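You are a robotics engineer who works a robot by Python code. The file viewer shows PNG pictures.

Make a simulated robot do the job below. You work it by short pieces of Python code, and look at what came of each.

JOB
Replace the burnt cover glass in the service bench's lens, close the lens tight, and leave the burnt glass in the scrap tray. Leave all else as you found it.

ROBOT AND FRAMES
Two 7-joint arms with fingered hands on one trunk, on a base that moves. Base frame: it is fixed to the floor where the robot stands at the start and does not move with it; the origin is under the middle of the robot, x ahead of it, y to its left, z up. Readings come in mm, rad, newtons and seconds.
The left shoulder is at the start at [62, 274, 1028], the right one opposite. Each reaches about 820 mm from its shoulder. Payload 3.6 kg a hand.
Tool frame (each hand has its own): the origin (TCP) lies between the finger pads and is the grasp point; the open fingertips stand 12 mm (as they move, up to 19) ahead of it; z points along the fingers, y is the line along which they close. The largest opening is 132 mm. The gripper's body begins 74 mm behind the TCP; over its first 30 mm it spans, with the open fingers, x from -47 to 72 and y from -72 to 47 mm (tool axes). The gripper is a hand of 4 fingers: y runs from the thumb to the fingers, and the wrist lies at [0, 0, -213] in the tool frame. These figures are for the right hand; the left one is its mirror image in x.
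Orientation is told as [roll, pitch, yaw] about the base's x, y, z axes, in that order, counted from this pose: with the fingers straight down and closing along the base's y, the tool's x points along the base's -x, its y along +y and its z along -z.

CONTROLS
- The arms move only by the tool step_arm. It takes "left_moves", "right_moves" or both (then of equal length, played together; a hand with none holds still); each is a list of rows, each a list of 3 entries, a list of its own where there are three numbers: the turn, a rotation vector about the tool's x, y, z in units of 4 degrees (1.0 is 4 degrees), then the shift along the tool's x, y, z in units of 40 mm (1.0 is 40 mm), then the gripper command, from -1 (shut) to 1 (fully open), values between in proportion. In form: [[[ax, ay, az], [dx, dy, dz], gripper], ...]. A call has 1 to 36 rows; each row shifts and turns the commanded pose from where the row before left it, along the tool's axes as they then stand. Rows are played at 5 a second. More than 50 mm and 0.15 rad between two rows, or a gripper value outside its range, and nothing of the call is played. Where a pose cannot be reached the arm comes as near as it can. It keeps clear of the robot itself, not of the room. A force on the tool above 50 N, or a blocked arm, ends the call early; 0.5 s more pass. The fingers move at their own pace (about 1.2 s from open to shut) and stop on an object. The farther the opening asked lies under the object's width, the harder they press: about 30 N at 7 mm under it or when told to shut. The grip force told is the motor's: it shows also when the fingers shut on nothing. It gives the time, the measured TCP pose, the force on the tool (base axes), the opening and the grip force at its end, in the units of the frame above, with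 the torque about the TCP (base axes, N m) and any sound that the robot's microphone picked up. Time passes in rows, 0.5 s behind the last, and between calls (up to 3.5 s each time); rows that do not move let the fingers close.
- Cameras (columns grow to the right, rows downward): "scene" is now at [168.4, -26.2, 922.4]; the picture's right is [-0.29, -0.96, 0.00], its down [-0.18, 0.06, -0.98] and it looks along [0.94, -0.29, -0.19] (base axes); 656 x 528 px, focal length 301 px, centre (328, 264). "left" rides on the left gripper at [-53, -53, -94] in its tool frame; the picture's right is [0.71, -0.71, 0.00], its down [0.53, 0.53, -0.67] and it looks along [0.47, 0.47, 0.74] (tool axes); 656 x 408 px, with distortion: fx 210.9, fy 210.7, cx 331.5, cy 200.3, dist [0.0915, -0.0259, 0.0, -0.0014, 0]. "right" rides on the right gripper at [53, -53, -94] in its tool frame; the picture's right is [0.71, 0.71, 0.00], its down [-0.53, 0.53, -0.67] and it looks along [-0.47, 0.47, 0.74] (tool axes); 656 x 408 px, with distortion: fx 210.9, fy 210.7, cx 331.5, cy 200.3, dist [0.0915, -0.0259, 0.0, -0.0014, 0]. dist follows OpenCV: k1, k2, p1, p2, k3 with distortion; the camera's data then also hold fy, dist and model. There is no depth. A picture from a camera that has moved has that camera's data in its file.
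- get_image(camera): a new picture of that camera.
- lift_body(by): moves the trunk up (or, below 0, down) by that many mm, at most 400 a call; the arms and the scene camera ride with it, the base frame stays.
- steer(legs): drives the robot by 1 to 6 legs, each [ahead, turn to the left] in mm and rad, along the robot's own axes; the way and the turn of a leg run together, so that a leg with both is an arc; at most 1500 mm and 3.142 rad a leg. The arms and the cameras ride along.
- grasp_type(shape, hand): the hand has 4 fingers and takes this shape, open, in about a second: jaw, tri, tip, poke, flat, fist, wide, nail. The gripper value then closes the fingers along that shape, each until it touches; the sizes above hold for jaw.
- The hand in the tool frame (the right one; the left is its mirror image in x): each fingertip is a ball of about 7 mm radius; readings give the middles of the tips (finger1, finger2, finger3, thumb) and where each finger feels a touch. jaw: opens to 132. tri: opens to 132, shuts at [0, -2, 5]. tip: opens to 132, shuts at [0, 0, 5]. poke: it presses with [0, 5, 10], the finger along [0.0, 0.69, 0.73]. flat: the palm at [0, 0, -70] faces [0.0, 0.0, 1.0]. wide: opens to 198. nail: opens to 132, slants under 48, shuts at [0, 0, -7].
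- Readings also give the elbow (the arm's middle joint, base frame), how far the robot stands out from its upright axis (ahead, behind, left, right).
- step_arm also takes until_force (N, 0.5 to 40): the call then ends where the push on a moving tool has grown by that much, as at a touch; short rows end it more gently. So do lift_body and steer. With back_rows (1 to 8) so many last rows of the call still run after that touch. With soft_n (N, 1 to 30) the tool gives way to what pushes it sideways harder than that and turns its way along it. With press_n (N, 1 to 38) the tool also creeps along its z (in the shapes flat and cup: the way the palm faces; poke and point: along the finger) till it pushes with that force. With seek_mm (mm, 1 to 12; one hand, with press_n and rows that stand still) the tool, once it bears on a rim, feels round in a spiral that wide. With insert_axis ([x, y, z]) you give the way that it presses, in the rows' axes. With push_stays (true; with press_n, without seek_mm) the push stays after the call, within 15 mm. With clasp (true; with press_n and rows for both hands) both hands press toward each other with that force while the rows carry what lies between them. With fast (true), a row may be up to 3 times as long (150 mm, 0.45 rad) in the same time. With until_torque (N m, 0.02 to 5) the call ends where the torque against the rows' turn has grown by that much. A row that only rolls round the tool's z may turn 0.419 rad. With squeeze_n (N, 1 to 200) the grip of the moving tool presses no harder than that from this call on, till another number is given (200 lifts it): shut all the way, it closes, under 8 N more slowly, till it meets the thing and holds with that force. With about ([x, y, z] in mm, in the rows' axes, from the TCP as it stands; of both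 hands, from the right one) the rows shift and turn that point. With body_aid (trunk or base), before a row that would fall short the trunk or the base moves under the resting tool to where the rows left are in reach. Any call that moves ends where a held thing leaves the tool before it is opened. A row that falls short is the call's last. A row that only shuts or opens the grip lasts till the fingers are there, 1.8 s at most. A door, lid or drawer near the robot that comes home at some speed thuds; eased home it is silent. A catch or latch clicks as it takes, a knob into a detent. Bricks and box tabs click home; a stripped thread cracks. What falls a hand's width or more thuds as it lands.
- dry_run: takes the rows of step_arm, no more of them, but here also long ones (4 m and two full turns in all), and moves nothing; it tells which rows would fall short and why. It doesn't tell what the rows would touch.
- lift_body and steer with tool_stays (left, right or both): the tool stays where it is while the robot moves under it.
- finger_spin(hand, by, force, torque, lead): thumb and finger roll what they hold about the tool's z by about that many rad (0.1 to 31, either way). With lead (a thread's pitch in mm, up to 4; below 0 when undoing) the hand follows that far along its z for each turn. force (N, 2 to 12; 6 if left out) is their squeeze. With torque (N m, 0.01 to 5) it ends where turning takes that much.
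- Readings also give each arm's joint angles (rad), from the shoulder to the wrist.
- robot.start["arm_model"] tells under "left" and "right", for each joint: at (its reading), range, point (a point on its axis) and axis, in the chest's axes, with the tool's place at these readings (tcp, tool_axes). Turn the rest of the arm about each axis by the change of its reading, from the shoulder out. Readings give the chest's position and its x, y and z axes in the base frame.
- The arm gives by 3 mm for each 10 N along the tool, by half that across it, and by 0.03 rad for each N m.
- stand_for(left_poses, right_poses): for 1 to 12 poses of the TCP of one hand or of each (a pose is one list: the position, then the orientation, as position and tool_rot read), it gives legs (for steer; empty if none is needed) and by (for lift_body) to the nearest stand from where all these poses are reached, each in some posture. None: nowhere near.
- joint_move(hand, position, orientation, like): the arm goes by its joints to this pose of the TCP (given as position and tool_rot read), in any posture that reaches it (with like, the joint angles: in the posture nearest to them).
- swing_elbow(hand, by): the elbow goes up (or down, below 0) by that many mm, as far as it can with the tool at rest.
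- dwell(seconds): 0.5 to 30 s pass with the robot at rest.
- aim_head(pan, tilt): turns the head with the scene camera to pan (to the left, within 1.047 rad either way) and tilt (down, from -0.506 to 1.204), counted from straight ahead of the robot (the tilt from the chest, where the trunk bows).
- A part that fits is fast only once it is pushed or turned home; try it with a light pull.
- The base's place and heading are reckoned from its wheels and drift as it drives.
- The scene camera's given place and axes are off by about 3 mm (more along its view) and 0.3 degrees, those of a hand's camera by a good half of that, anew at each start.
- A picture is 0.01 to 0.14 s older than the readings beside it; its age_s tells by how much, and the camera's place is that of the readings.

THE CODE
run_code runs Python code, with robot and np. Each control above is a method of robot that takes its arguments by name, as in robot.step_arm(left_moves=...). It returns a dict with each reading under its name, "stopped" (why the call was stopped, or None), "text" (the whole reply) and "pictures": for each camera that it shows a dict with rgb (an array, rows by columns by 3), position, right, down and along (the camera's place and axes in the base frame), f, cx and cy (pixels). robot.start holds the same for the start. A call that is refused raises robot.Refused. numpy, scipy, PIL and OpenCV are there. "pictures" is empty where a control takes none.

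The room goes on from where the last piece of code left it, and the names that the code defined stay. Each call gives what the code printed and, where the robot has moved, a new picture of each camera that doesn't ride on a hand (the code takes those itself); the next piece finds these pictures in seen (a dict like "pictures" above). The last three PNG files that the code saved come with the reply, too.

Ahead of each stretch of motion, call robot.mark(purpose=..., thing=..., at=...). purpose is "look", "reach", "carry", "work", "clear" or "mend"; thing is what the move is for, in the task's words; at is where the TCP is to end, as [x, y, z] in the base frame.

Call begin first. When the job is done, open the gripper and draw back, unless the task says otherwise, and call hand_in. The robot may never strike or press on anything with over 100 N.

Request:
begin()

```text
The code runs in /workdir/runs/start0.
time_s: 0.0
left_position: [416.8, -39.8, 1135.7]
left_tool_rot: [-0.002, -0.001, 0.002]
left_wrist_force: [0.1, 1.4, 0.3]
left_wrist_torque: [-0.02, 0.03, -0.01]
left_width: 132.0
left_grip_force: 0.0
left_shape: jaw
left_fingertips: [[-73.1, 0.2, 4.9], [-0.2, 73.1, 5.4], [72.8, 0.0, 4.5], [-0.1, -73.2, 4.6]]
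left_joint angles: [2.36, 0.323, -1.176, 0.829, -1.086, 2.011, -0.38]
left_elbow: [300.3, 188.3, 1213.1]
right_position: [312.7, -314.6, 1166.6]
right_tool_rot: [0.002, 0.002, 0.0]
right_wrist_force: [-0.6, 0.3, 0.4]
right_wrist_torque: [0.02, 0.01, 0.01]
right_width: 131.9
right_grip_force: 0.2
right_shape: jaw
right_fingertips: [[71.7, -0.1, 4.9], [0.7, 72.1, 4.8], [-71.8, -0.2, 5.0], [0.3, -72.4, 4.7]]
right_joint angles: [0.117, 2.559, 0.595, 1.559, -0.504, 1.894, 2.114]
right_elbow: [79.4, -438.1, 1265.0]
trunk travel left (down, up): [-275.0, 401.0]
robot x, y, heading: [1.4, 1.9, 0.004]
stands out: [498.0, 254.0, 345.0, 519.0]
chest position: [24.7, 0.3, 997.9]
chest axes: [[0.9933, -0.0001, -0.1159], [0.0001, 1.0, 0.0], [0.1159, -0.0001, 0.9933]]
head pan, tilt: [-0.298, 0.194]
at 0 s; pictures: scene
```

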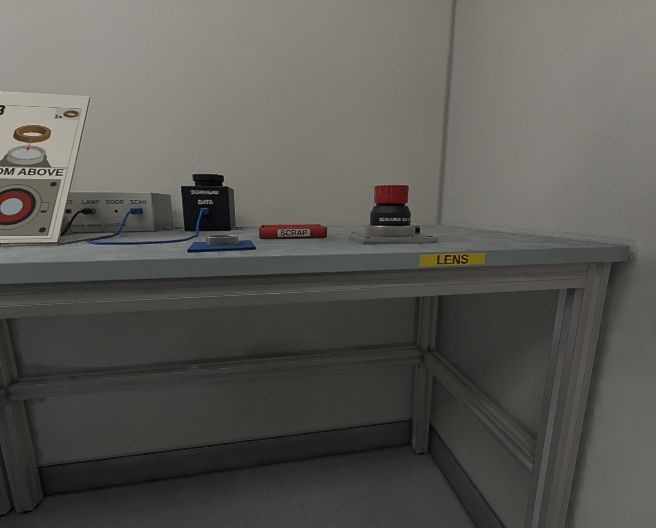

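```python
import numpy as np, cv2
from PIL import Image
print(robot.start.keys())
print(robot.start['arm_model'])
for k,v in robot.start['pictures'].items():
    print(k,{a:b for a,b in v.items() if a!='rgb'})
def save(p,name,scale=1,crop=None):
    im=Image.fromarray(np.array(p['rgb'],dtype=np.uint8))
    if crop: im=im.crop(crop)
    if scale!=1: im=im.resize((int(im.width*scale),int(im.height*scale)),Image.LANCZOS)
    im.save(name)
r=robot.get_image(camera='left'); print(r['text']); pl=r['pictures']['left']; save(pl,'l.png',1.5)
r=robot.get_image(camera='right'); print(r['text']); pr=r['pictures']['right']; save(pr,'r.png',1.5)
save(robot.start['pictures']['scene'],'s.png',3,(0,80,480,300))
```

```text
dict_keys(['stopped', 'text', 'time_s', 'left_position', 'left_tool_rot', 'left_wrist_force', 'left_wrist_torque', 'left_width', 'left_grip_force', 'left_shape', 'left_fingertips', 'left_joint angles', 'left_elbow', 'right_position', 'right_tool_rot', 'right_wrist_force', 'right_wrist_torque', 'right_width', 'right_grip_force', 'right_shape', 'right_fingertips', 'right_joint angles', 'right_elbow', 'trunk travel left (down, up)', 'robot x, y, heading', 'stands out', 'chest position', 'chest axes', 'head pan, tilt', 'pictures', 'arm_model'])
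{'left': {'at': [2.36038, 0.32376, -1.176, 0.82903, -1.08612, 2.01097, -0.38101], 'range': [[-1.15192, 2.96706], [-0.40143, 2.56563], [-2.56563, 2.56563], [0.03491, 2.51327], [-2.86234, 2.86234], [-2.00713, 2.00713], [-3.00197, 3.00197]], 'point': [[19.1, 214.6, 1.4], [33.2, 272.5, 34.3], [99.0, 255.0, 98.5], [245.1, 186.0, 248.2], [291.6, 123.7, 305.7], [347.4, -40.6, 396.6], [353.9, -40.7, 341.9]], 'axis': [[0.0002, -0.9554, -0.2955], [-0.7106, -0.208, 0.6721], [-0.7034, 0.1871, -0.6858], [0.6625, -0.1773, -0.7278], [-0.2851, 0.8388, -0.4638], [0.9216, 0.3729, 0.1078], [-0.1168, 0.0015, 0.9932]], 'slides': [False, False, False, False, False, False, False], 'tcp': [372.3, -40.9, 185.1], 'tool_axes': [[-0.9932, -0.0012, -0.1168], [-0.001, 1.0, -0.0016], [0.1168, -0.0015, -0.9932]]}, 'right': {'at': [0.11746, 2.55848, 0.59586, 1.55771, -0.50388, 1.89403, 2.1129], 'range': [[-1.15192, 2.96706], [-0.40143, 2.56563], [-2.56563, 2.56563], [0.03491, 2.51327], [-2.86234, 2.86234], [-2.00713, 2.00713], [-3.00197, 3.00197]], 'point': [[19.1, -214.5, 1.4], [21.4, -282.5, 1.6], [14.4, -334.2, 79.3], [20.5, -440.2, 272.4], [88.9, -411.4, 334.2], [239.7, -315.7, 414.5], [246.1, -315.6, 359.9]], 'axis': [[-0.0002, -0.9553, 0.2956], [-0.993, -0.0346, -0.1127], [-0.075, -0.5518, 0.8306], [-0.6326, 0.6702, 0.3881], [0.7698, 0.4891, 0.4101], [-0.5129, 0.8565, -0.0586], [0.1157, 0.0014, -0.9933]], 'slides': [False, False, False, False, False, False, False], 'tcp': [264.3, -315.4, 203.1], 'tool_axes': [[-0.9933, -0.0004, -0.1157], [-0.0005, 1.0, 0.0013], [0.1157, 0.0014, -0.9933]]}}
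scene {'position': array([168.4, -26.2, 922.4]), 'right': array([-2.935e-01, -9.560e-01,  2.000e-04]), 'down': array([-0.1842,  0.0564, -0.9813]), 'along': array([ 0.9381, -0.288 , -0.1926]), 'f': 301.4, 'cx': 328.0, 'cy': 264.0, 'age_s': 0.033}
right {'position': array([ 259.7, -368.2, 1261.3]), 'right': array([-0.7083,  0.7059,  0.0013]), 'down': array([0.5253, 0.526 , 0.6688]), 'along': array([ 0.4715,  0.4744, -0.7434]), 'f': 210.9, 'cx': 331.5, 'cy': 200.3, 'fy': 210.7, 'dist': array([ 0.0915, -0.0259,  0.    , -0.0014,  0.    ]), 'model': 'radial', 'age_s': 0.035}
left {'position': array([ 471.6,  -93.4, 1231.2]), 'right': array([-0.7051, -0.7091,  0.0018]), 'down': array([-0.5273,  0.526 ,  0.6673]), 'along': array([-0.4741,  0.4695, -0.7448]), 'f': 210.9, 'cx': 331.5, 'cy': 200.3, 'fy': 210.7, 'dist': array([ 0.0915, -0.0259,  0.    , -0.0014,  0.    ]), 'model': 'radial', 'age_s': 0.027}
taken
taken
at 0 s; pictures: l.png, r.png, s.png
```

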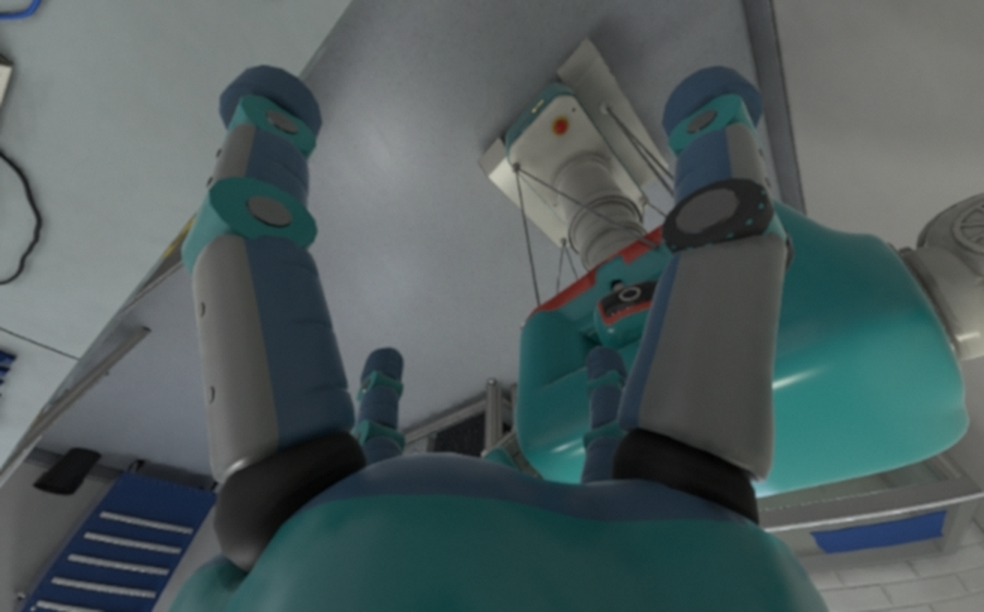

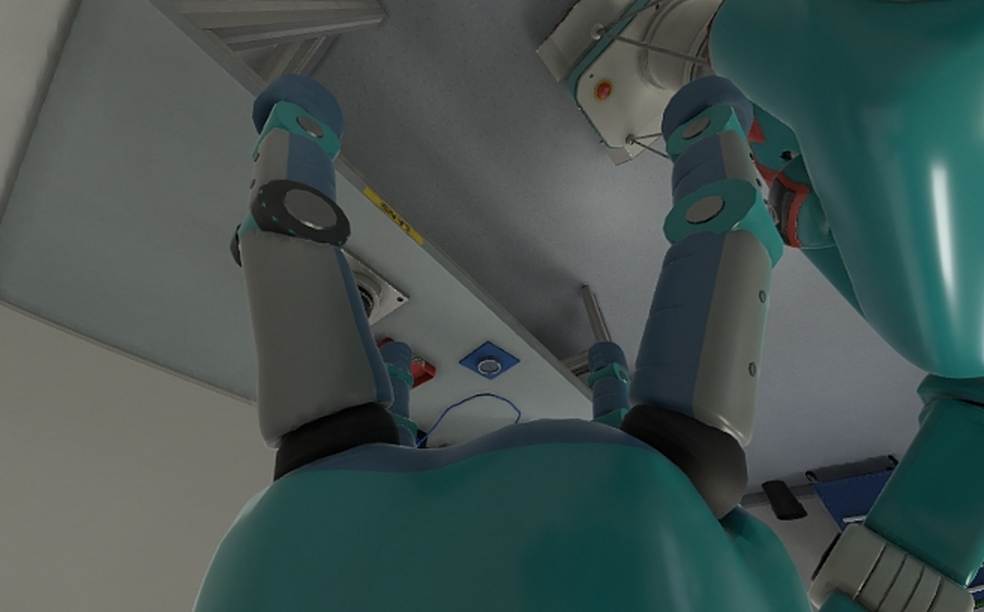

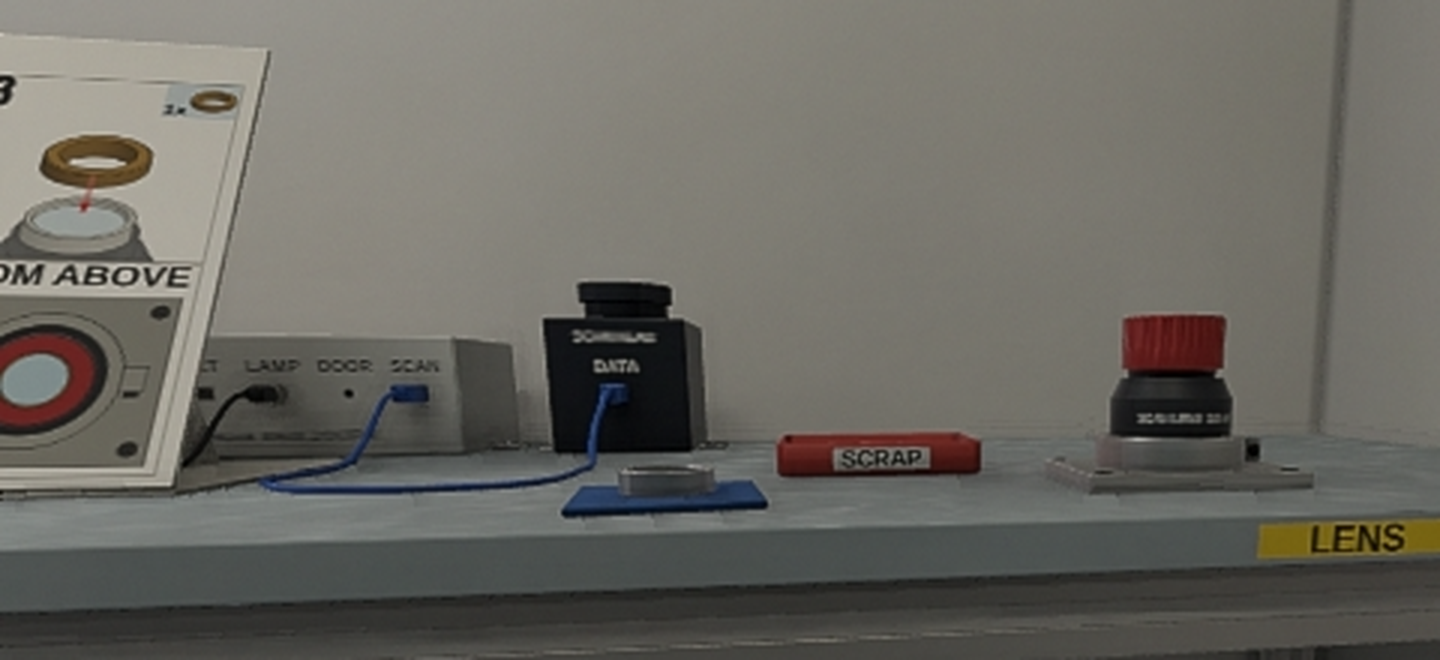

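```python
P0=robot.start['pictures']['scene']
robot.mark(purpose='look',thing='instruction card',at=[416.8,-39.8,1135.7])
r=robot.aim_head(pan=0.45,tilt=0.0); print(r['text'])
r=robot.get_image(camera='scene'); P1=r['pictures']['scene']; print({a:b for a,b in P1.items() if a!='rgb'})
save(P1,'s.png',2)
```

```text
time_s: 1.5
left_position: [416.6, -42.0, 1136.4]
left_tool_rot: [-0.002, -0.001, 0.002]
left_wrist_force: [0.0, -0.3, 0.4]
left_wrist_torque: [0.0, 0.01, 0.01]
left_width: 132.0
left_grip_force: 0.1
left_shape: jaw
left_fingertips: [[-73.1, 0.2, 4.9], [-0.2, 73.1, 5.4], [72.8, 0.0, 4.5], [-0.1, -73.2, 4.6]]
left_joint angles: [2.36, 0.325, -1.176, 0.833, -1.086, 2.011, -0.379]
left_elbow: [298.7, 187.0, 1215.7]
right_position: [312.6, -314.7, 1166.1]
right_tool_rot: [0.002, 0.002, 0.0]
right_wrist_force: [0.2, 0.8, -1.2]
right_wrist_torque: [-0.04, 0.0, 0.01]
right_width: 131.9
right_grip_force: 0.0
right_shape: jaw
right_fingertips: [[71.7, -0.1, 4.9], [0.7, 72.1, 4.8], [-71.8, -0.2, 5.0], [0.3, -72.4, 4.7]]
right_joint angles: [0.117, 2.559, 0.595, 1.56, -0.504, 1.894, 2.114]
right_elbow: [79.4, -438.1, 1265.0]
trunk travel left (down, up): [-275.0, 401.0]
robot x, y, heading: [1.4, 1.9, 0.004]
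stands out: [498.0, 254.0, 345.0, 519.0]
chest position: [24.7, 0.3, 997.9]
chest axes: [[0.9933, -0.0001, -0.1159], [0.0001, 1.0, 0.0], [0.1159, -0.0001, 0.9933]]
head pan, tilt: [0.45, 0.0]
{'position': array([160.4,  40.3, 940.1]), 'right': array([ 4.355e-01, -9.002e-01, -4.000e-04]), 'down': array([-1.2e-03, -1.0e-04, -1.0e+00]), 'along': array([ 0.9002,  0.4355, -0.0011]), 'f': 301.4, 'cx': 328.0, 'cy': 264.0, 'age_s': 0.04}
at 2 s; pictures: scene, s.png
```

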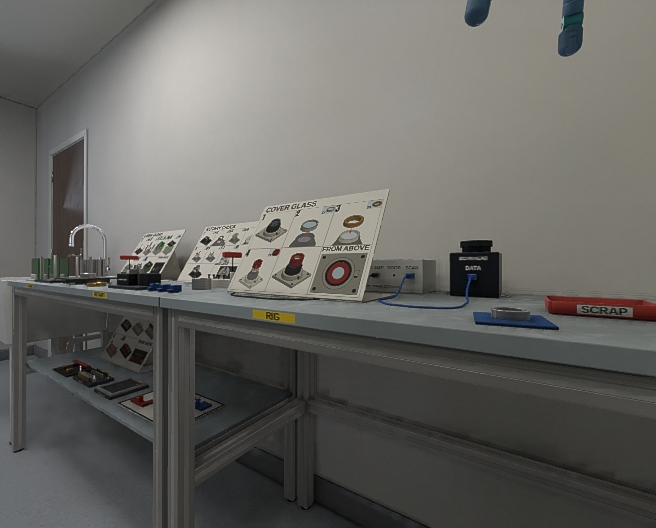

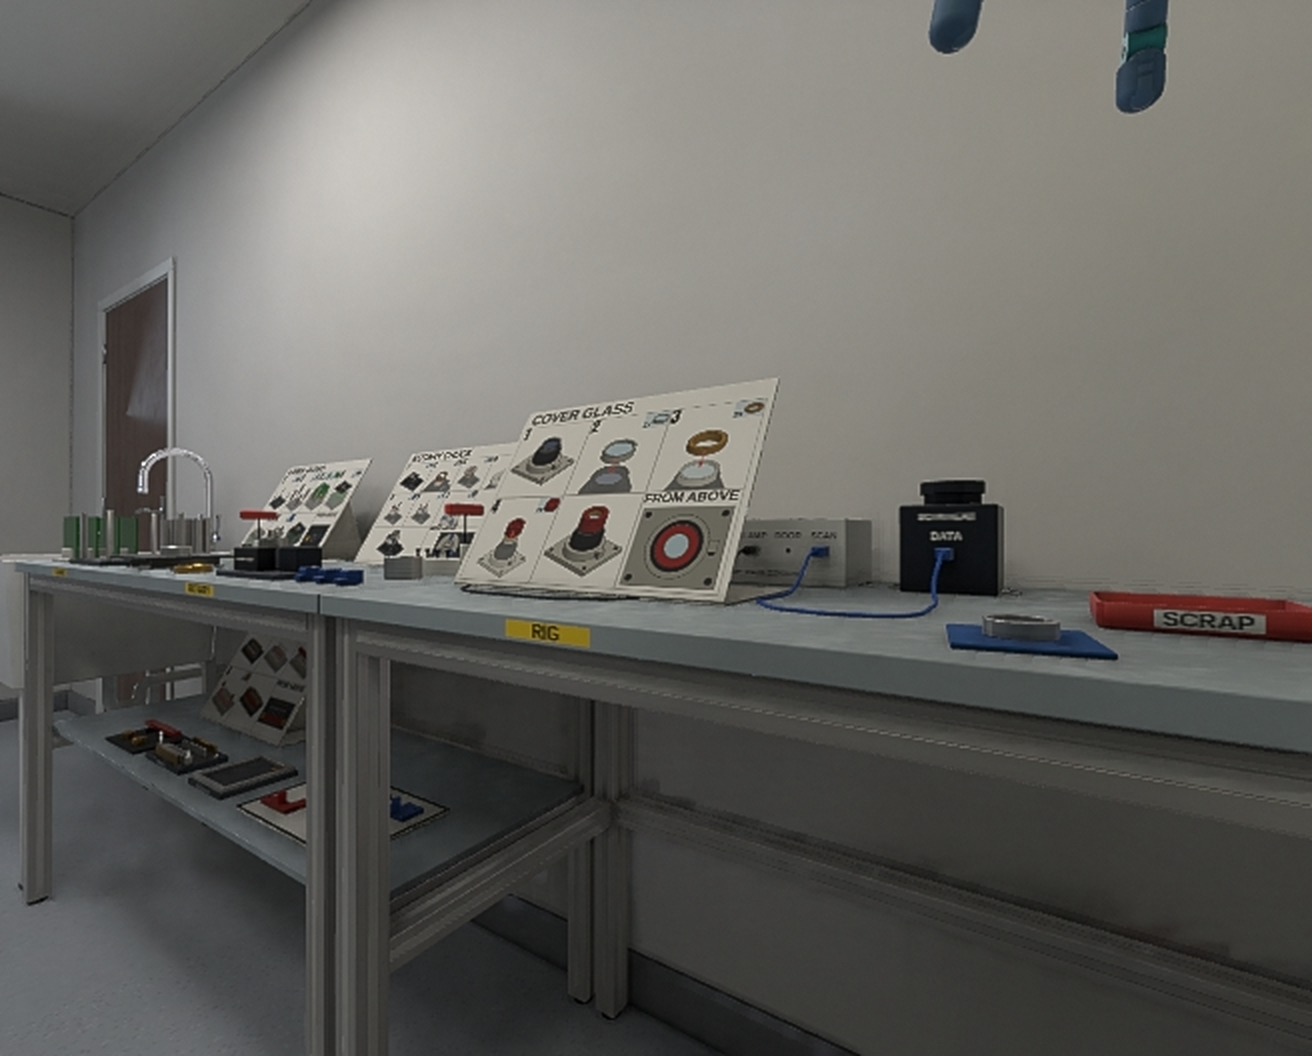

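```python
def avg(cam,n=6):
    ps=[robot.get_image(camera=cam)['pictures'][cam] for _ in range(n)]
    p=dict(ps[-1]); p['rgb']=np.mean([np.array(q['rgb'],float) for q in ps],0); return p
P1=avg('scene',8)
src=np.float32([[263.5,207.5],[389.5,188.5],[362,301],[227,291]])
dst=np.float32([[0,0],[1300,0],[1300,950],[0,950]])+20
H=cv2.getPerspectiveTransform(src,dst)
w=cv2.warpPerspective(P1['rgb'].astype(np.float32),H,(1340,990),flags=cv2.INTER_CUBIC)
Image.fromarray(np.clip(w*1.4,0,255).astype(np.uint8)).save('card.png')
```

```text
at 2 s; pictures: card.png
```

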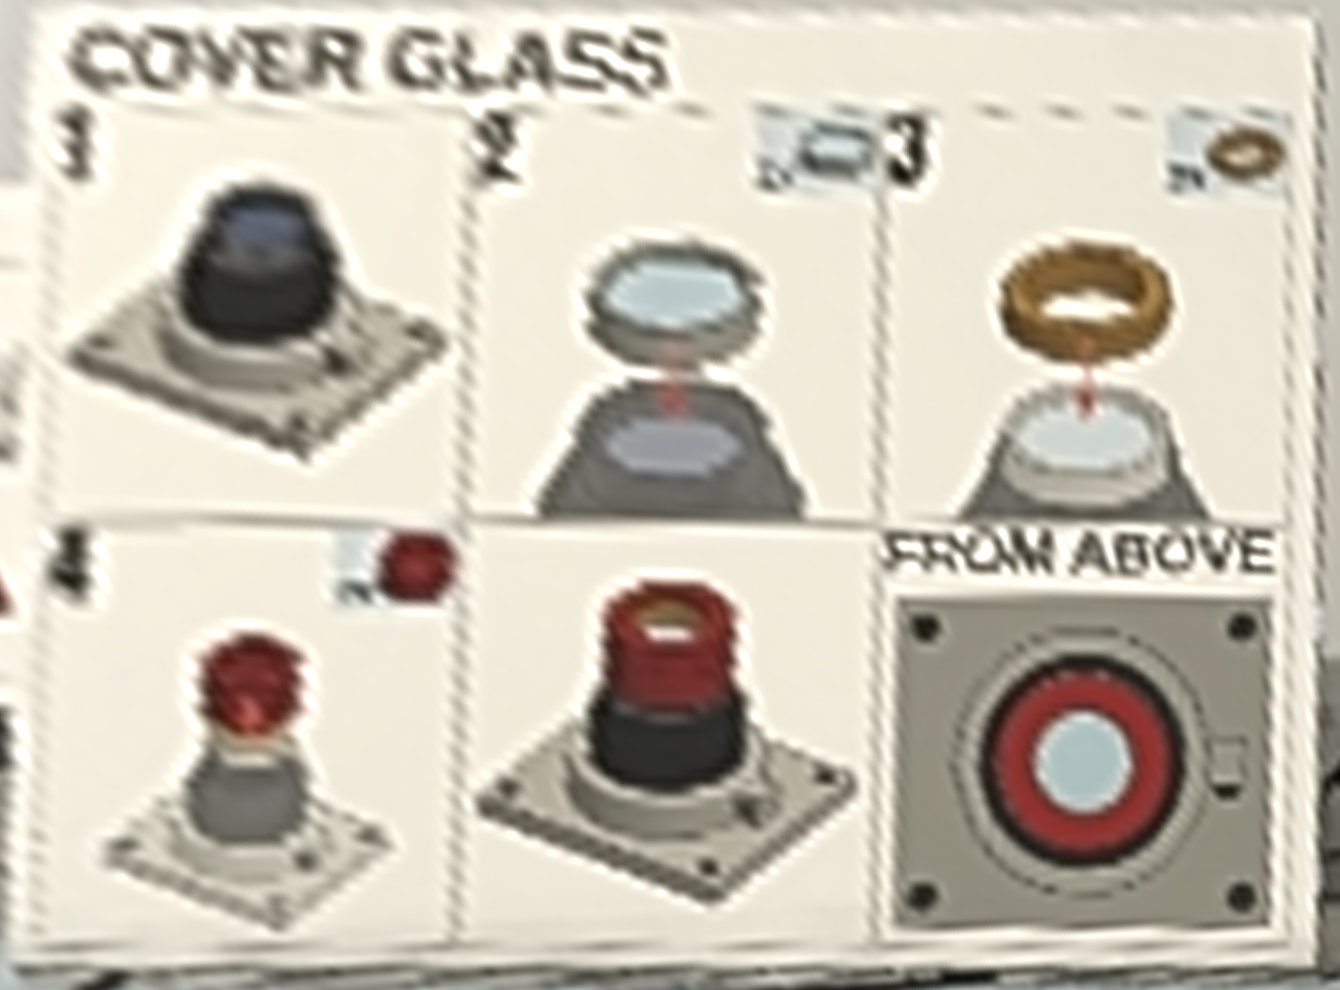

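```python
def ray(p,u,v):
    if 'dist' in p:
        K=np.array([[p['f'],0,p['cx']],[0,p['fy'],p['cy']],[0,0,1.]])
        x,y=cv2.undistortPointsIter(np.array([[[u,v]]],float),K,np.array(p['dist'],float),None,None,(3,50,1e-9))[0,0]
    else: x,y=(u-p['cx'])/p['f'],(v-p['cy'])/p['f']
    d=np.array(p['along'])+x*np.array(p['right'])+y*np.array(p['down'])
    return np.array(p['position'],float),d/np.linalg.norm(d)
def proj(p,X):
    X=np.atleast_2d(np.array(X,float))-np.array(p['position'])
    z=X@np.array(p['along']);x=X@np.array(p['right'])/z;y=X@np.array(p['down'])/z
    if 'dist' in p:
        k1,k2,p1,p2,k3=p['dist'];r2=x*x+y*y;k=1+k1*r2+k2*r2**2+k3*r2**3
        x,y=x*k+2*p1*x*y+p2*(r2+2*x*x),y*k+p1*(r2+2*y*y)+2*p2*x*y
        return np.c_[x*p['f']+p['cx'],y*p['fy']+p['cy']]
    return np.c_[x*p['f']+p['cx'],y*p['f']+p['cy']]
def tri(obs):
    A=np.zeros((3,3));b=np.zeros(3)
    for p,u,v in obs:
        o,d=ray(p,u,v);M=np.eye(3)-np.outer(d,d);A+=M;b+=M@o
    X=np.linalg.solve(A,b)
    return X,[np.round(proj(p,X)[0]-[u,v],1) for p,u,v in obs]
def onz(p,u,v,z):
    o,d=ray(p,u,v);return o+d*(z-o[2])/d[2]
pr=avg('right',4)
print(tri([(P0,222,237),(P1,510.5,310),(pr,326,244)]))
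for n,uv in dict(cap=(391.5,186),base=(392,240),scrap=(293,227),e1=(0,265),e2=(628,247)).items():
    print(n,ray(P0,*uv))
save(pr,'r.png',6,(220,150,380,290))
```

```text
(array([641.90712343,  -6.51498407, 875.26920759]), [array([-0.3,  0.2]), array([1.2, 0.9]), array([0.2, 0.6])])
cap (array([168.4, -26.2, 922.4]), array([ 0.8763876 , -0.47807259,  0.05823559]))
base (array([168.4, -26.2, 922.4]), array([ 0.86836757, -0.48320531, -0.11158132]))
scrap (array([168.4, -26.2, 922.4]), array([ 0.98084543, -0.18132955, -0.07114654]))
e1 (array([168.4, -26.2, 922.4]), array([ 0.85038433,  0.50916414, -0.13265885]))
e2 (array([168.4, -26.2, 922.4]), array([ 0.46481085, -0.88007437, -0.09705658]))
at 2 s; pictures: r.png
```

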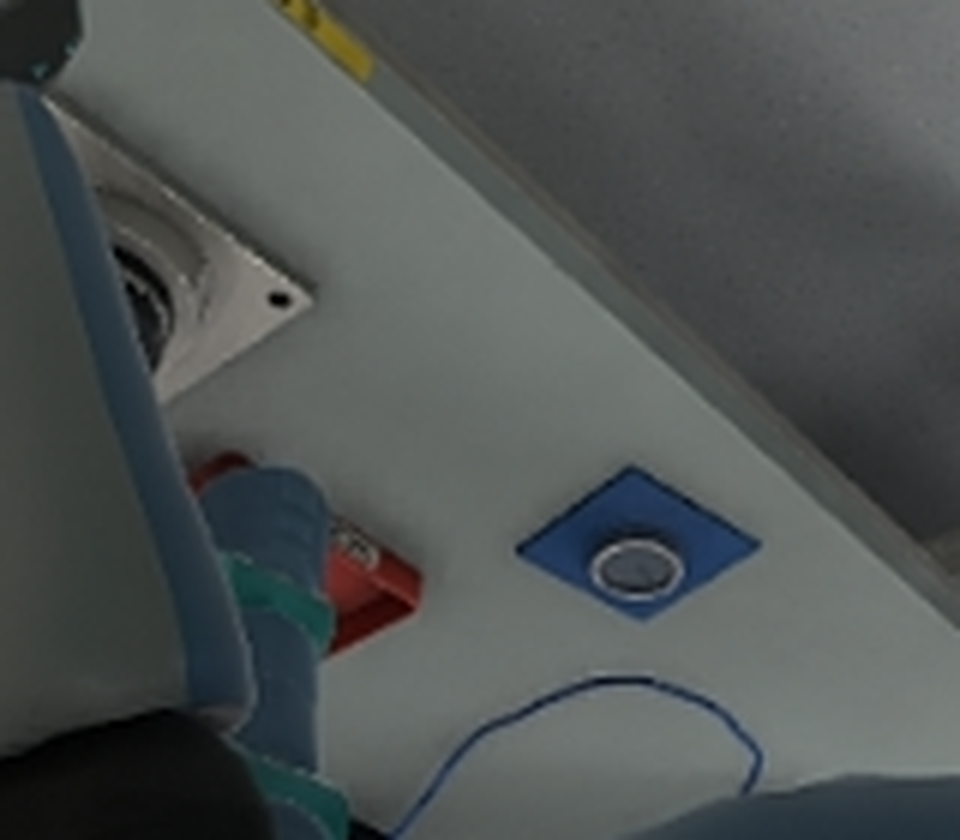

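```python
from scipy.spatial.transform import Rotation as Rot
from scipy.optimize import least_squares
R0=np.diag([-1.,1,-1])
def Rof(rpy): return Rot.from_euler('xyz',rpy).as_matrix()@R0
AM=robot.start['arm_model']
def fk(hand,q,cp,ca):
    m=AM[hand];R=np.eye(3);t=np.zeros(3);el=None
    for i in range(7):
        a=np.array(m['axis'][i]);a/=np.linalg.norm(a);p=np.array(m['point'][i])
        if i==3: el=R@p+t
        Ri=Rot.from_rotvec(a*(q[i]-m['at'][i])).as_matrix()
        t=R@(p-Ri@p)+t;R=R@Ri
    C=np.array(ca).T
    return C@(R@np.array(m['tcp'])+t)+cp, C@R@np.array(m['tool_axes']).T, C@el+cp
s=robot.start
print(fk('right',s['right_joint angles'],np.array(s['chest position']),s['chest axes']))
for n,uv,z in [('lens',(392,238),862),('scrap',(293,238),862),('e1',(0,265),860),('e2',(628,247),860)]:
    print(n,onz(P0,*uv,z))
print(onz(pr,220+315/6,150+298/6,868),onz(pr,220+420/6,150+595/6,878),onz(pr,220+280/6,150,860),onz(pr,220+960/6,150+630/6,860))
poses=[[640,-285,940,0,0,0],[640,-285,1020,0,0,0],[642,-6,870,0,0,0],[790,-140,880,0,0,0],[640,-285,940,0,0,2],[640,-285,940,0,0,-2]]
print(robot.stand_for(right_poses=poses)['text'])
```

```text
(array([ 310.71349969, -315.22888882, 1168.49184468]), array([[-1.00005226e+00,  1.15171882e-03, -1.87503573e-03],
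       [ 1.10876063e-03,  1.00000030e+00,  1.00111298e-04],
       [ 1.87560648e-03, -4.06673911e-05, -1.00005376e+00]]), array([  76.68767058, -439.80644312, 1266.1590314 ]))
lens [ 667.50499806 -303.75700082  862.        ]
scrap [ 721.1306288  -127.92744112  862.        ]
e1 [568.4033426  213.30036466 860.        ]
e2 [ 467.23802754 -592.02088403  860.        ]
[ 610.2499544  -222.50298959  868.        ] [732.98989527 -71.5228441  878.        ] [ 509.41145144 -307.53176324  860.        ] [571.59253119 172.04043721 860.        ]
legs: [[300.0, 0.0]]
by: 0.0
at 2 s; pictures: scene
```

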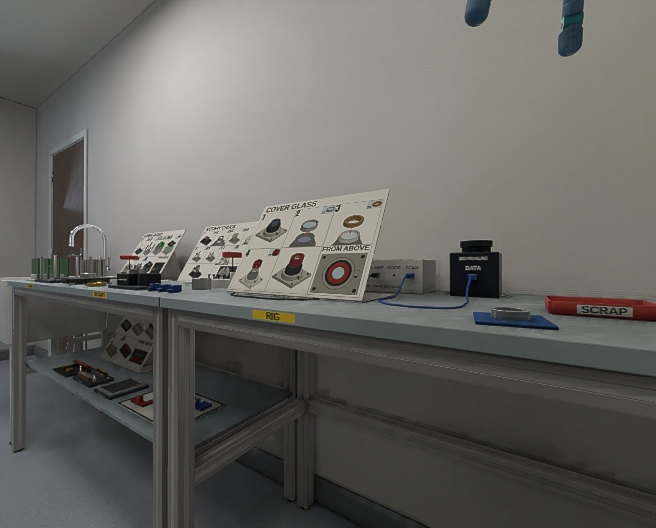

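```python
def ik(hand,p,R,cp,ca,q0,w=0.5):
    lo,hi=np.array(AM[hand]['range']).T
    mid=(lo+hi)/2;half=(hi-lo)/2
    def f(q):
        t,Rm,el=fk(hand,q,cp,ca)
        return np.r_[t-p,Rot.from_matrix(Rm@R.T).as_rotvec()*300,w*((q-mid)/half)**3]
    r=least_squares(f,np.clip(q0,lo+1e-3,hi-1e-3),bounds=(lo,hi))
    return r.x,np.linalg.norm(r.fun[:6]),fk(hand,r.x,cp,ca)[2]
np.set_printoptions(precision=2,suppress=True,linewidth=160)
q0=np.array(s['right_joint angles'])
for dx in (180,240):
  for dz in (150,250,350):
    cp=np.array(s['chest position'])+[dx,0,dz]
    print(dx,dz)
    for p in ([665,-303,1000],[665,-303,920],[642,-6,870],[770,-140,885]):
        q,e,el=ik('right',np.array(p),Rof([0,0,0]),cp,s['chest axes'],q0)
        print('  ',p,q,round(e,1),el)
```

```text
180 150
   [665, -303, 1000] [-1.15  2.57  1.26  1.62 -1.15  1.29  2.27] 5.3 [ 427.69 -466.5  1279.78]
   [665, -303, 920] [-1.15  2.57  1.05  1.73 -1.19  1.01  2.29] 28.3 [ 427.65 -469.79 1274.51]
   [642, -6, 870] [-1.15  2.57  1.24  2.16 -1.41  0.78  2.85] 220.0 [ 427.73 -466.8  1279.21]
   [770, -140, 885] [-1.15  2.57  1.14  1.84 -1.27  0.82  2.46] 186.2 [ 427.8  -468.24 1276.79]
180 250
   [665, -303, 1000] [-1.15  2.57  1.    1.75 -1.2   0.94  2.3 ] 36.5 [ 427.5  -470.65 1373.36]
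   [665, -303, 920] [-1.15  2.57  0.82  1.84 -1.27  0.7   2.34] 77.9 [ 426.48 -474.01 1369.49]
   [642, -6, 870] [-1.15  2.57  1.06  2.2  -1.54  0.62  2.88] 265.6 [ 427.68 -469.62 1374.74]
   [770, -140, 885] [-1.15  2.57  0.98  1.9  -1.35  0.63  2.5 ] 230.8 [ 427.4  -471.08 1372.81]
180 350
   [665, -303, 1000] [-1.15  2.57  0.78  1.86 -1.29  0.65  2.35] 90.2 [ 426.17 -474.79 1468.72]
   [665, -303, 920] [-1.15  2.57  0.65  1.91 -1.38  0.48  2.41] 145.6 [ 424.88 -477.53 1466.32]
   [642, -6, 870] [-1.15  2.57  0.91  2.22 -1.67  0.49  2.92] 324.0 [ 427.06 -472.33 1471.31]
   [770, -140, 885] [-1.15  2.57  0.84  1.95 -1.44  0.49  2.55] 289.3 [ 426.61 -473.68 1469.83]
240 150
   [665, -303, 1000] [-0.82  2.52  0.89  1.89 -1.03  1.11  2.32] 0.0 [ 454.82 -466.01 1326.85]
   [665, -303, 920] [-1.07  2.57  0.96  1.89 -1.21  0.97  2.42] 0.0 [ 483.18 -467.11 1286.98]
   [642, -6, 870] [-1.15  2.57  1.25  2.26 -1.45  0.79  2.96] 202.2 [ 487.71 -466.63 1279.53]
   [770, -140, 885] [-1.15  2.57  1.15  1.93 -1.31  0.84  2.56] 153.3 [ 487.8  -468.13 1276.97]
240 250
   [665, -303, 1000] [-1.15  2.57  0.99  1.89 -1.28  0.95  2.44] 2.4 [ 487.47 -470.75 1373.22]
   [665, -303, 920] [-1.15  2.57  0.79  1.96 -1.38  0.69  2.49] 47.5 [ 486.26 -474.59 1368.92]
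   [642, -6, 870] [-1.15  2.57  1.05  2.29 -1.61  0.63  2.99] 248.9 [ 487.66 -469.71 1374.61]
   [770, -140, 885] [-1.15  2.57  0.97  1.99 -1.41  0.64  2.6 ] 200.1 [ 487.36 -471.24 1372.61]
240 350
   [665, -303, 1000] [-1.15  2.57  0.75  1.98 -1.41  0.63  2.5 ] 60.7 [ 485.88 -475.46 1468.09]
   [665, -303, 920] [-1.15  2.57  0.61  2.02 -1.53  0.46  2.57] 119.8 [ 484.37 -478.46 1465.6 ]
   [642, -6, 870] [-1.15  2.57  0.89  2.29 -1.72  0.5   3.  ] 308.6 [ 486.96 -472.66 1470.94]
   [770, -140, 885] [-1.15  2.57  0.82  2.03 -1.52  0.49  2.65] 261.3 [ 486.46 -474.08 1469.43]
at 2 s; pictures: none, as the robot has not moved
```

```python
rng=np.random.default_rng(0)
def iks(hand,p,R,cp,ca,n=14):
    lo,hi=np.array(AM[hand]['range']).T;out=[]
    for _ in range(n):
        q,e,el=ik(hand,np.array(p,float),R,cp,ca,lo+(hi-lo)*rng.uniform(.1,.9,7),w=2)
        if e<1 and not any(np.abs(q-o[0]).max()<0.3 for o in out): out.append((q,el))
    return out
for dx,dz in ((220,150),(220,280)):
    cp=np.array(s['chest position'])+[dx,0,dz]
    print(dx,dz)
    for p in ([665,-303,940],[642,-6,870],[770,-140,885]):
        for q,el in iks('right',p,Rof([0,0,0]),cp,s['chest axes'],10): print('  ',p,q,el)
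```

```text
220 150
   [665, -303, 940] [ 1.64  1.33 -1.59  1.97 -1.44  1.29  2.52] [ 480.95 -512.71 1229.63]
   [665, -303, 940] [ 2.27 -0.28  2.45  1.96 -1.73 -1.2  -2.66] [ 515.16  -76.7  1252.94]
   [665, -303, 940] [ 2.26 -0.29  2.45  1.95  1.42  1.21  0.48] [ 515.08  -76.03 1251.48]
   [665, -303, 940] [ 1.55  1.32 -1.47  1.97  1.67 -1.34 -0.61] [ 480.31 -516.7  1215.36]
   [642, -6, 870] [ 1.67  0.44 -1.56  1.63  1.58 -1.28 -0.05] [ 599.42 -280.13 1164.95]
   [642, -6, 870] [ 2.26  0.2  -2.3   1.62 -0.69  0.62  2.72] [ 549.15 -167.78 1304.11]
   [770, -140, 885] [ 2.14 -0.4   2.53  1.32  1.32  1.18  1.16] [ 511.83  -59.57 1200.73]
   [770, -140, 885] [ 1.58  0.67 -1.49  1.34  1.64 -1.34 -0.59] [ 588.85 -356.63 1160.64]
   [770, -140, 885] [ 1.71  0.67 -1.7   1.34 -1.35  1.21  2.53] [ 590.28 -345.98 1192.82]
220 280
   [665, -303, 940] [ 1.21  1.17 -1.41  1.86  1.39 -1.22 -0.59] [ 492.6  -510.29 1257.72]
   [665, -303, 940] [ 1.98 -0.32  2.52  1.85  1.68  1.04  0.42] [ 538.65  -89.7  1302.04]
   [665, -303, 940] [ 1.18  1.17 -1.37  1.86 -1.76  1.24  2.55] [ 490.48 -511.4  1252.15]
   [642, -6, 870] [ 1.81  0.15 -2.17  1.41 -1.25  0.7   3.  ] [ 588.04 -191.75 1298.1 ]
   [642, -6, 870] [ 1.36  0.3  -1.56  1.41  1.29 -1.24 -0.13] [ 580.01 -269.72 1184.39]
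   [642, -6, 870] [ 1.17  0.28 -1.31  1.41 -2.06  1.43  2.93] [ 557.95 -277.92 1135.33]
   [770, -140, 885] [ 0.95 -0.37  0.58  1.1   2.58  1.71  1.54] [ 481.08 -145.14 1083.15]
   [770, -140, 885] [ 1.31  0.51 -1.41  1.12  1.4  -1.25 -0.68] [ 577.81 -333.96 1193.39]
   [770, -140, 885] [ 1.39  0.51 -1.55  1.12 -1.63  1.17  2.48] [ 584.21 -329.87 1212.64]
   [770, -140, 885] [ 1.81 -0.4   2.47  1.11  1.38  0.99  1.23] [ 530.26  -84.78 1250.08]
at 2 s; pictures: none, as the robot has not moved
```

```python
save(P0,'s.png',4,(380,380,656,528))
for uv in [(428,453),(480,528),(454,490),(40,495),(411,446)]: print(uv,onz(P0,*uv,0))
print(onz(P0,437,223,860),onz(P0,630,245,860))
im=np.clip((np.array(P0['rgb'],float)/255)**0.6*255,0,255)
save({'rgb':im},'s.png',3,(330,180,656,528))
```

```text
(428, 453) [ 996.41 -676.79    0.  ]
(480, 528) [ 719.67 -658.11    0.  ]
(454, 490) [ 841.36 -667.44    0.  ]
(40, 495) [1220.14  626.61    0.  ]
(411, 446) [1044.91 -633.86    0.  ]
[1074.19 -704.11  860.  ] [ 481.8  -623.46  860.  ]
at 2 s; pictures: s.png
```

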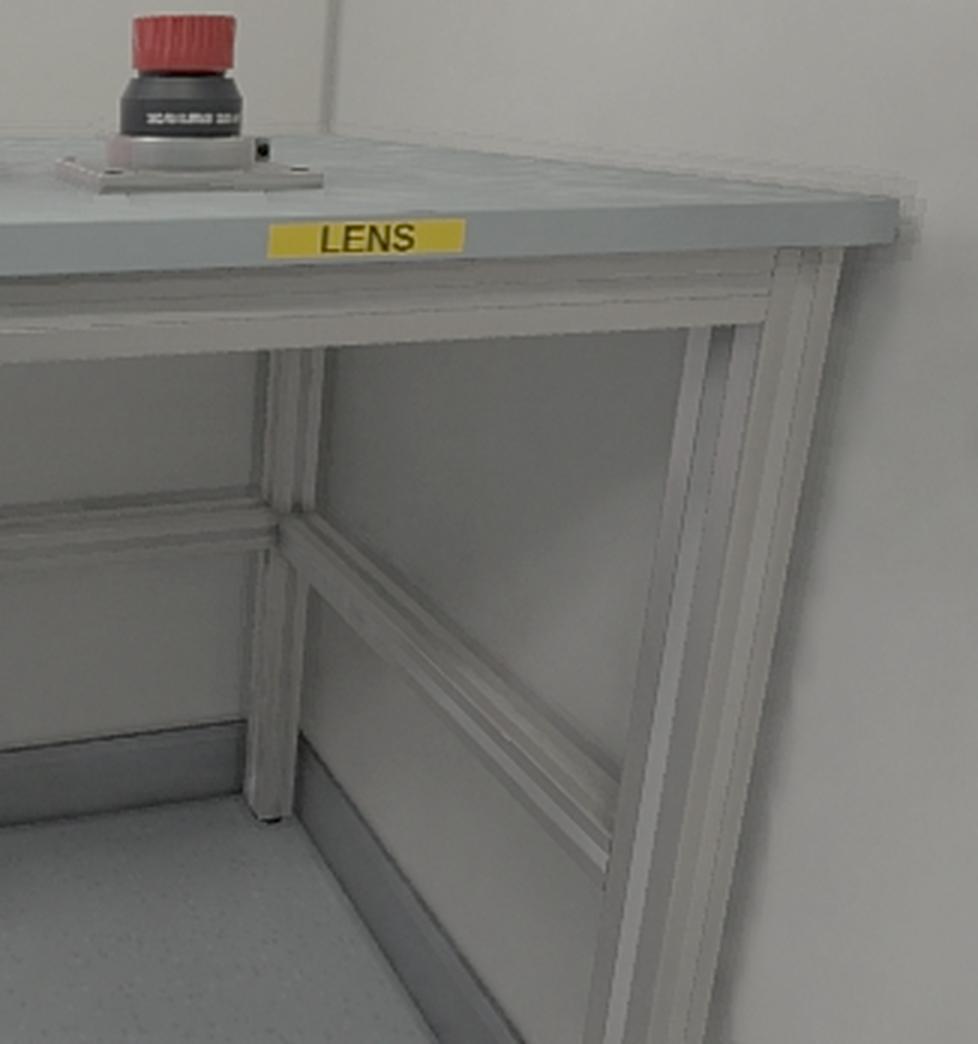

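```python
def brief(r,h='right'):
    print('stopped:',r['stopped'],'| t',r.get('time_s'))
    for k in ('position','tool_rot','wrist_force','wrist_torque','width','grip_force','fingertips','joint angles','elbow'):
        print('  ',k,r.get(h+'_'+k))
    known=('time_s','left_','right_position','right_tool_rot','right_wrist','right_width','right_grip_force','right_fingertips','right_joint','right_elbow','right_shape','trunk travel','robot x','stands out','chest','head pan')
    for l in r['text'].split('\n'):
        if not l.startswith(known): print('  *',l)
robot.mark(purpose='reach',thing="service bench's lens",at=[533,-315,1397])
r=robot.lift_body(by=230); print(r['stopped'],r['chest position'],r['chest axes'])
r=robot.steer(legs=[[220,0]]); print(r['stopped'])
r=robot.aim_head(pan=-0.55,tilt=0.5); print(r['text'])
S=r
P2=avg('scene',6); print({a:b for a,b in P2.items() if a!='rgb'})
save(P2,'s.png',2)
```

```text
None [2.8, 0.7, 1226.4] [[0.9999, -0.0001, -0.0102], [0.0001, 1.0, 0.0001], [0.0102, -0.0001, 0.9999]]
None
time_s: 8.8
left_position: [637.1, -44.2, 1366.1]
left_tool_rot: [-0.002, 0.002, -0.005]
left_wrist_force: [-0.7, -0.2, -0.3]
left_wrist_torque: [-0.03, 0.0, 0.02]
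left_width: 132.0
left_grip_force: 0.0
left_shape: jaw
left_fingertips: [[-73.1, 0.2, 4.9], [-0.2, 73.1, 5.4], [72.8, 0.0, 4.5], [-0.1, -73.2, 4.6]]
left_joint angles: [2.285, 0.237, -1.243, 0.646, -1.079, 2.014, -0.524]
left_elbow: [485.3, 162.8, 1443.2]
right_position: [528.7, -317.1, 1395.9]
right_tool_rot: [0.0, 0.002, -0.006]
right_wrist_force: [0.3, -0.7, -0.2]
right_wrist_torque: [-0.01, 0.01, 0.0]
right_width: 131.9
right_grip_force: 0.0
right_shape: jaw
right_fingertips: [[71.7, -0.1, 4.9], [0.7, 72.1, 4.8], [-71.8, -0.2, 5.0], [0.3, -72.4, 4.7]]
right_joint angles: [-0.159, 2.562, 0.752, 1.482, -0.557, 1.899, 2.11]
right_elbow: [296.3, -437.4, 1493.1]
trunk travel left (down, up): [-504.0, 172.0]
robot x, y, heading: [220.5, 3.9, -0.004]
stands out: [498.0, 260.0, 349.0, 517.0]
chest position: [222.0, -0.7, 1226.7]
chest axes: [[0.9999, -0.0054, -0.0102], [0.0054, 1.0, 0.0], [0.0102, -0.0001, 0.9999]]
head pan, tilt: [-0.55, 0.499]
{'position': array([ 372.8,  -48.6, 1129.8]), 'right': array([-0.53, -0.85,  0.  ]), 'down': array([-0.41,  0.25, -0.88]), 'along': array([ 0.75, -0.46, -0.48]), 'f': 301.4, 'cx': 328.0, 'cy': 264.0, 'age_s': 0.039}
at 9 s; pictures: scene, s.png
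```

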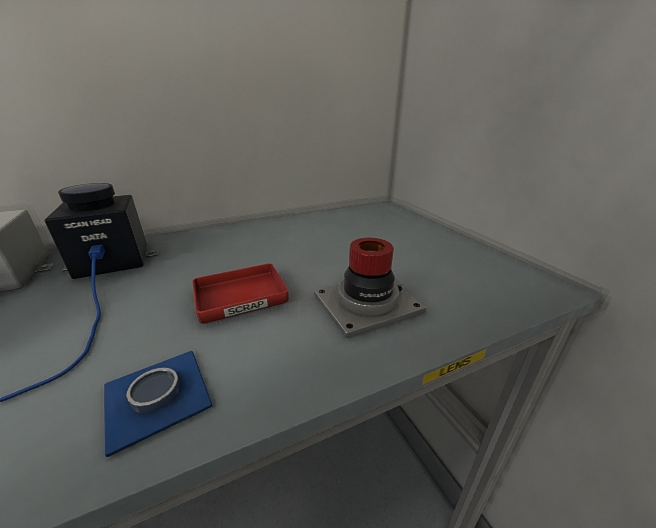

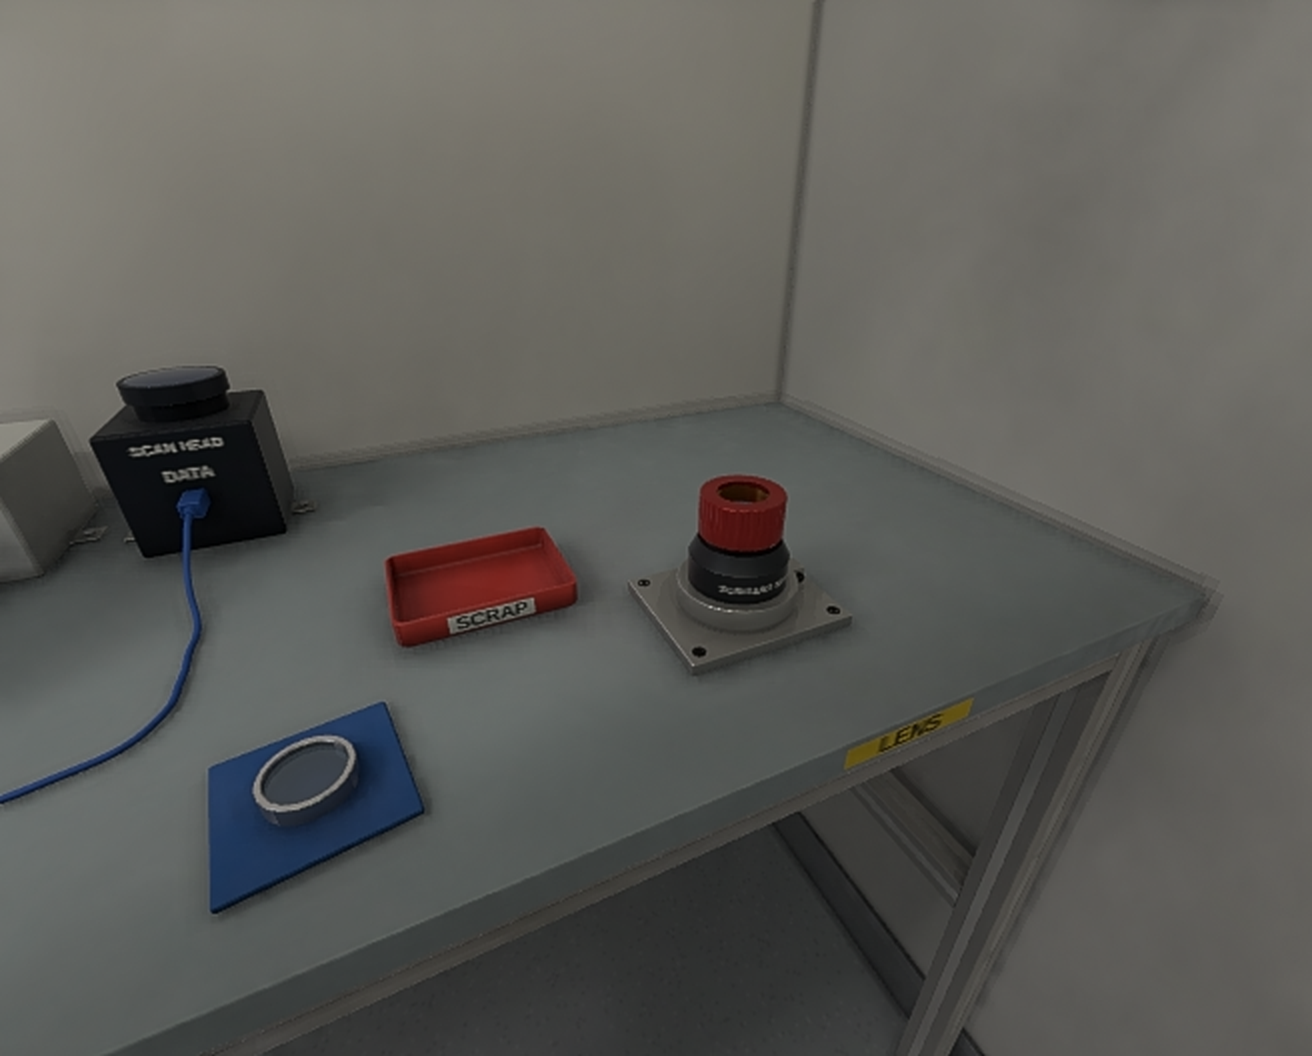

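```python
def zoom(p,name,crop,k,g=0.7,pts=None):
    im=np.clip((np.array(p['rgb'],float)/255)**g*255,0,255).astype(np.uint8)
    x0,y0,x1,y1=crop
    z=cv2.resize(im[y0:y1,x0:x1],None,fx=k,fy=k,interpolation=cv2.INTER_CUBIC)
    z=np.ascontiguousarray(z)
    for x in range((x0+9)//10*10,x1,10):
        X=int((x-x0+.5)*k);cv2.line(z,(X,0),(X,8),(255,255,0),1);cv2.putText(z,str(x),(X-12,20),0,0.4,(255,255,0),1)
    for y in range((y0+9)//10*10,y1,10):
        Y=int((y-y0+.5)*k);cv2.line(z,(0,Y),(8,Y),(255,255,0),1);cv2.putText(z,str(y),(10,Y+4),0,0.4,(255,255,0),1)
    if pts is not None:
        for u,v in pts: cv2.circle(z,(int(round((u-x0+.5)*k-.5)),int(round((v-y0+.5)*k-.5))),1,(0,255,0),-1)
    Image.fromarray(z).save(name)
zoom(P2,'a.png',(305,225,435,345),8)
zoom(P2,'b.png',(95,340,225,460),8)
zoom(P0,'c.png',(340,175,450,255),8)
```

```text
at 9 s; pictures: a.png, b.png, c.png
```

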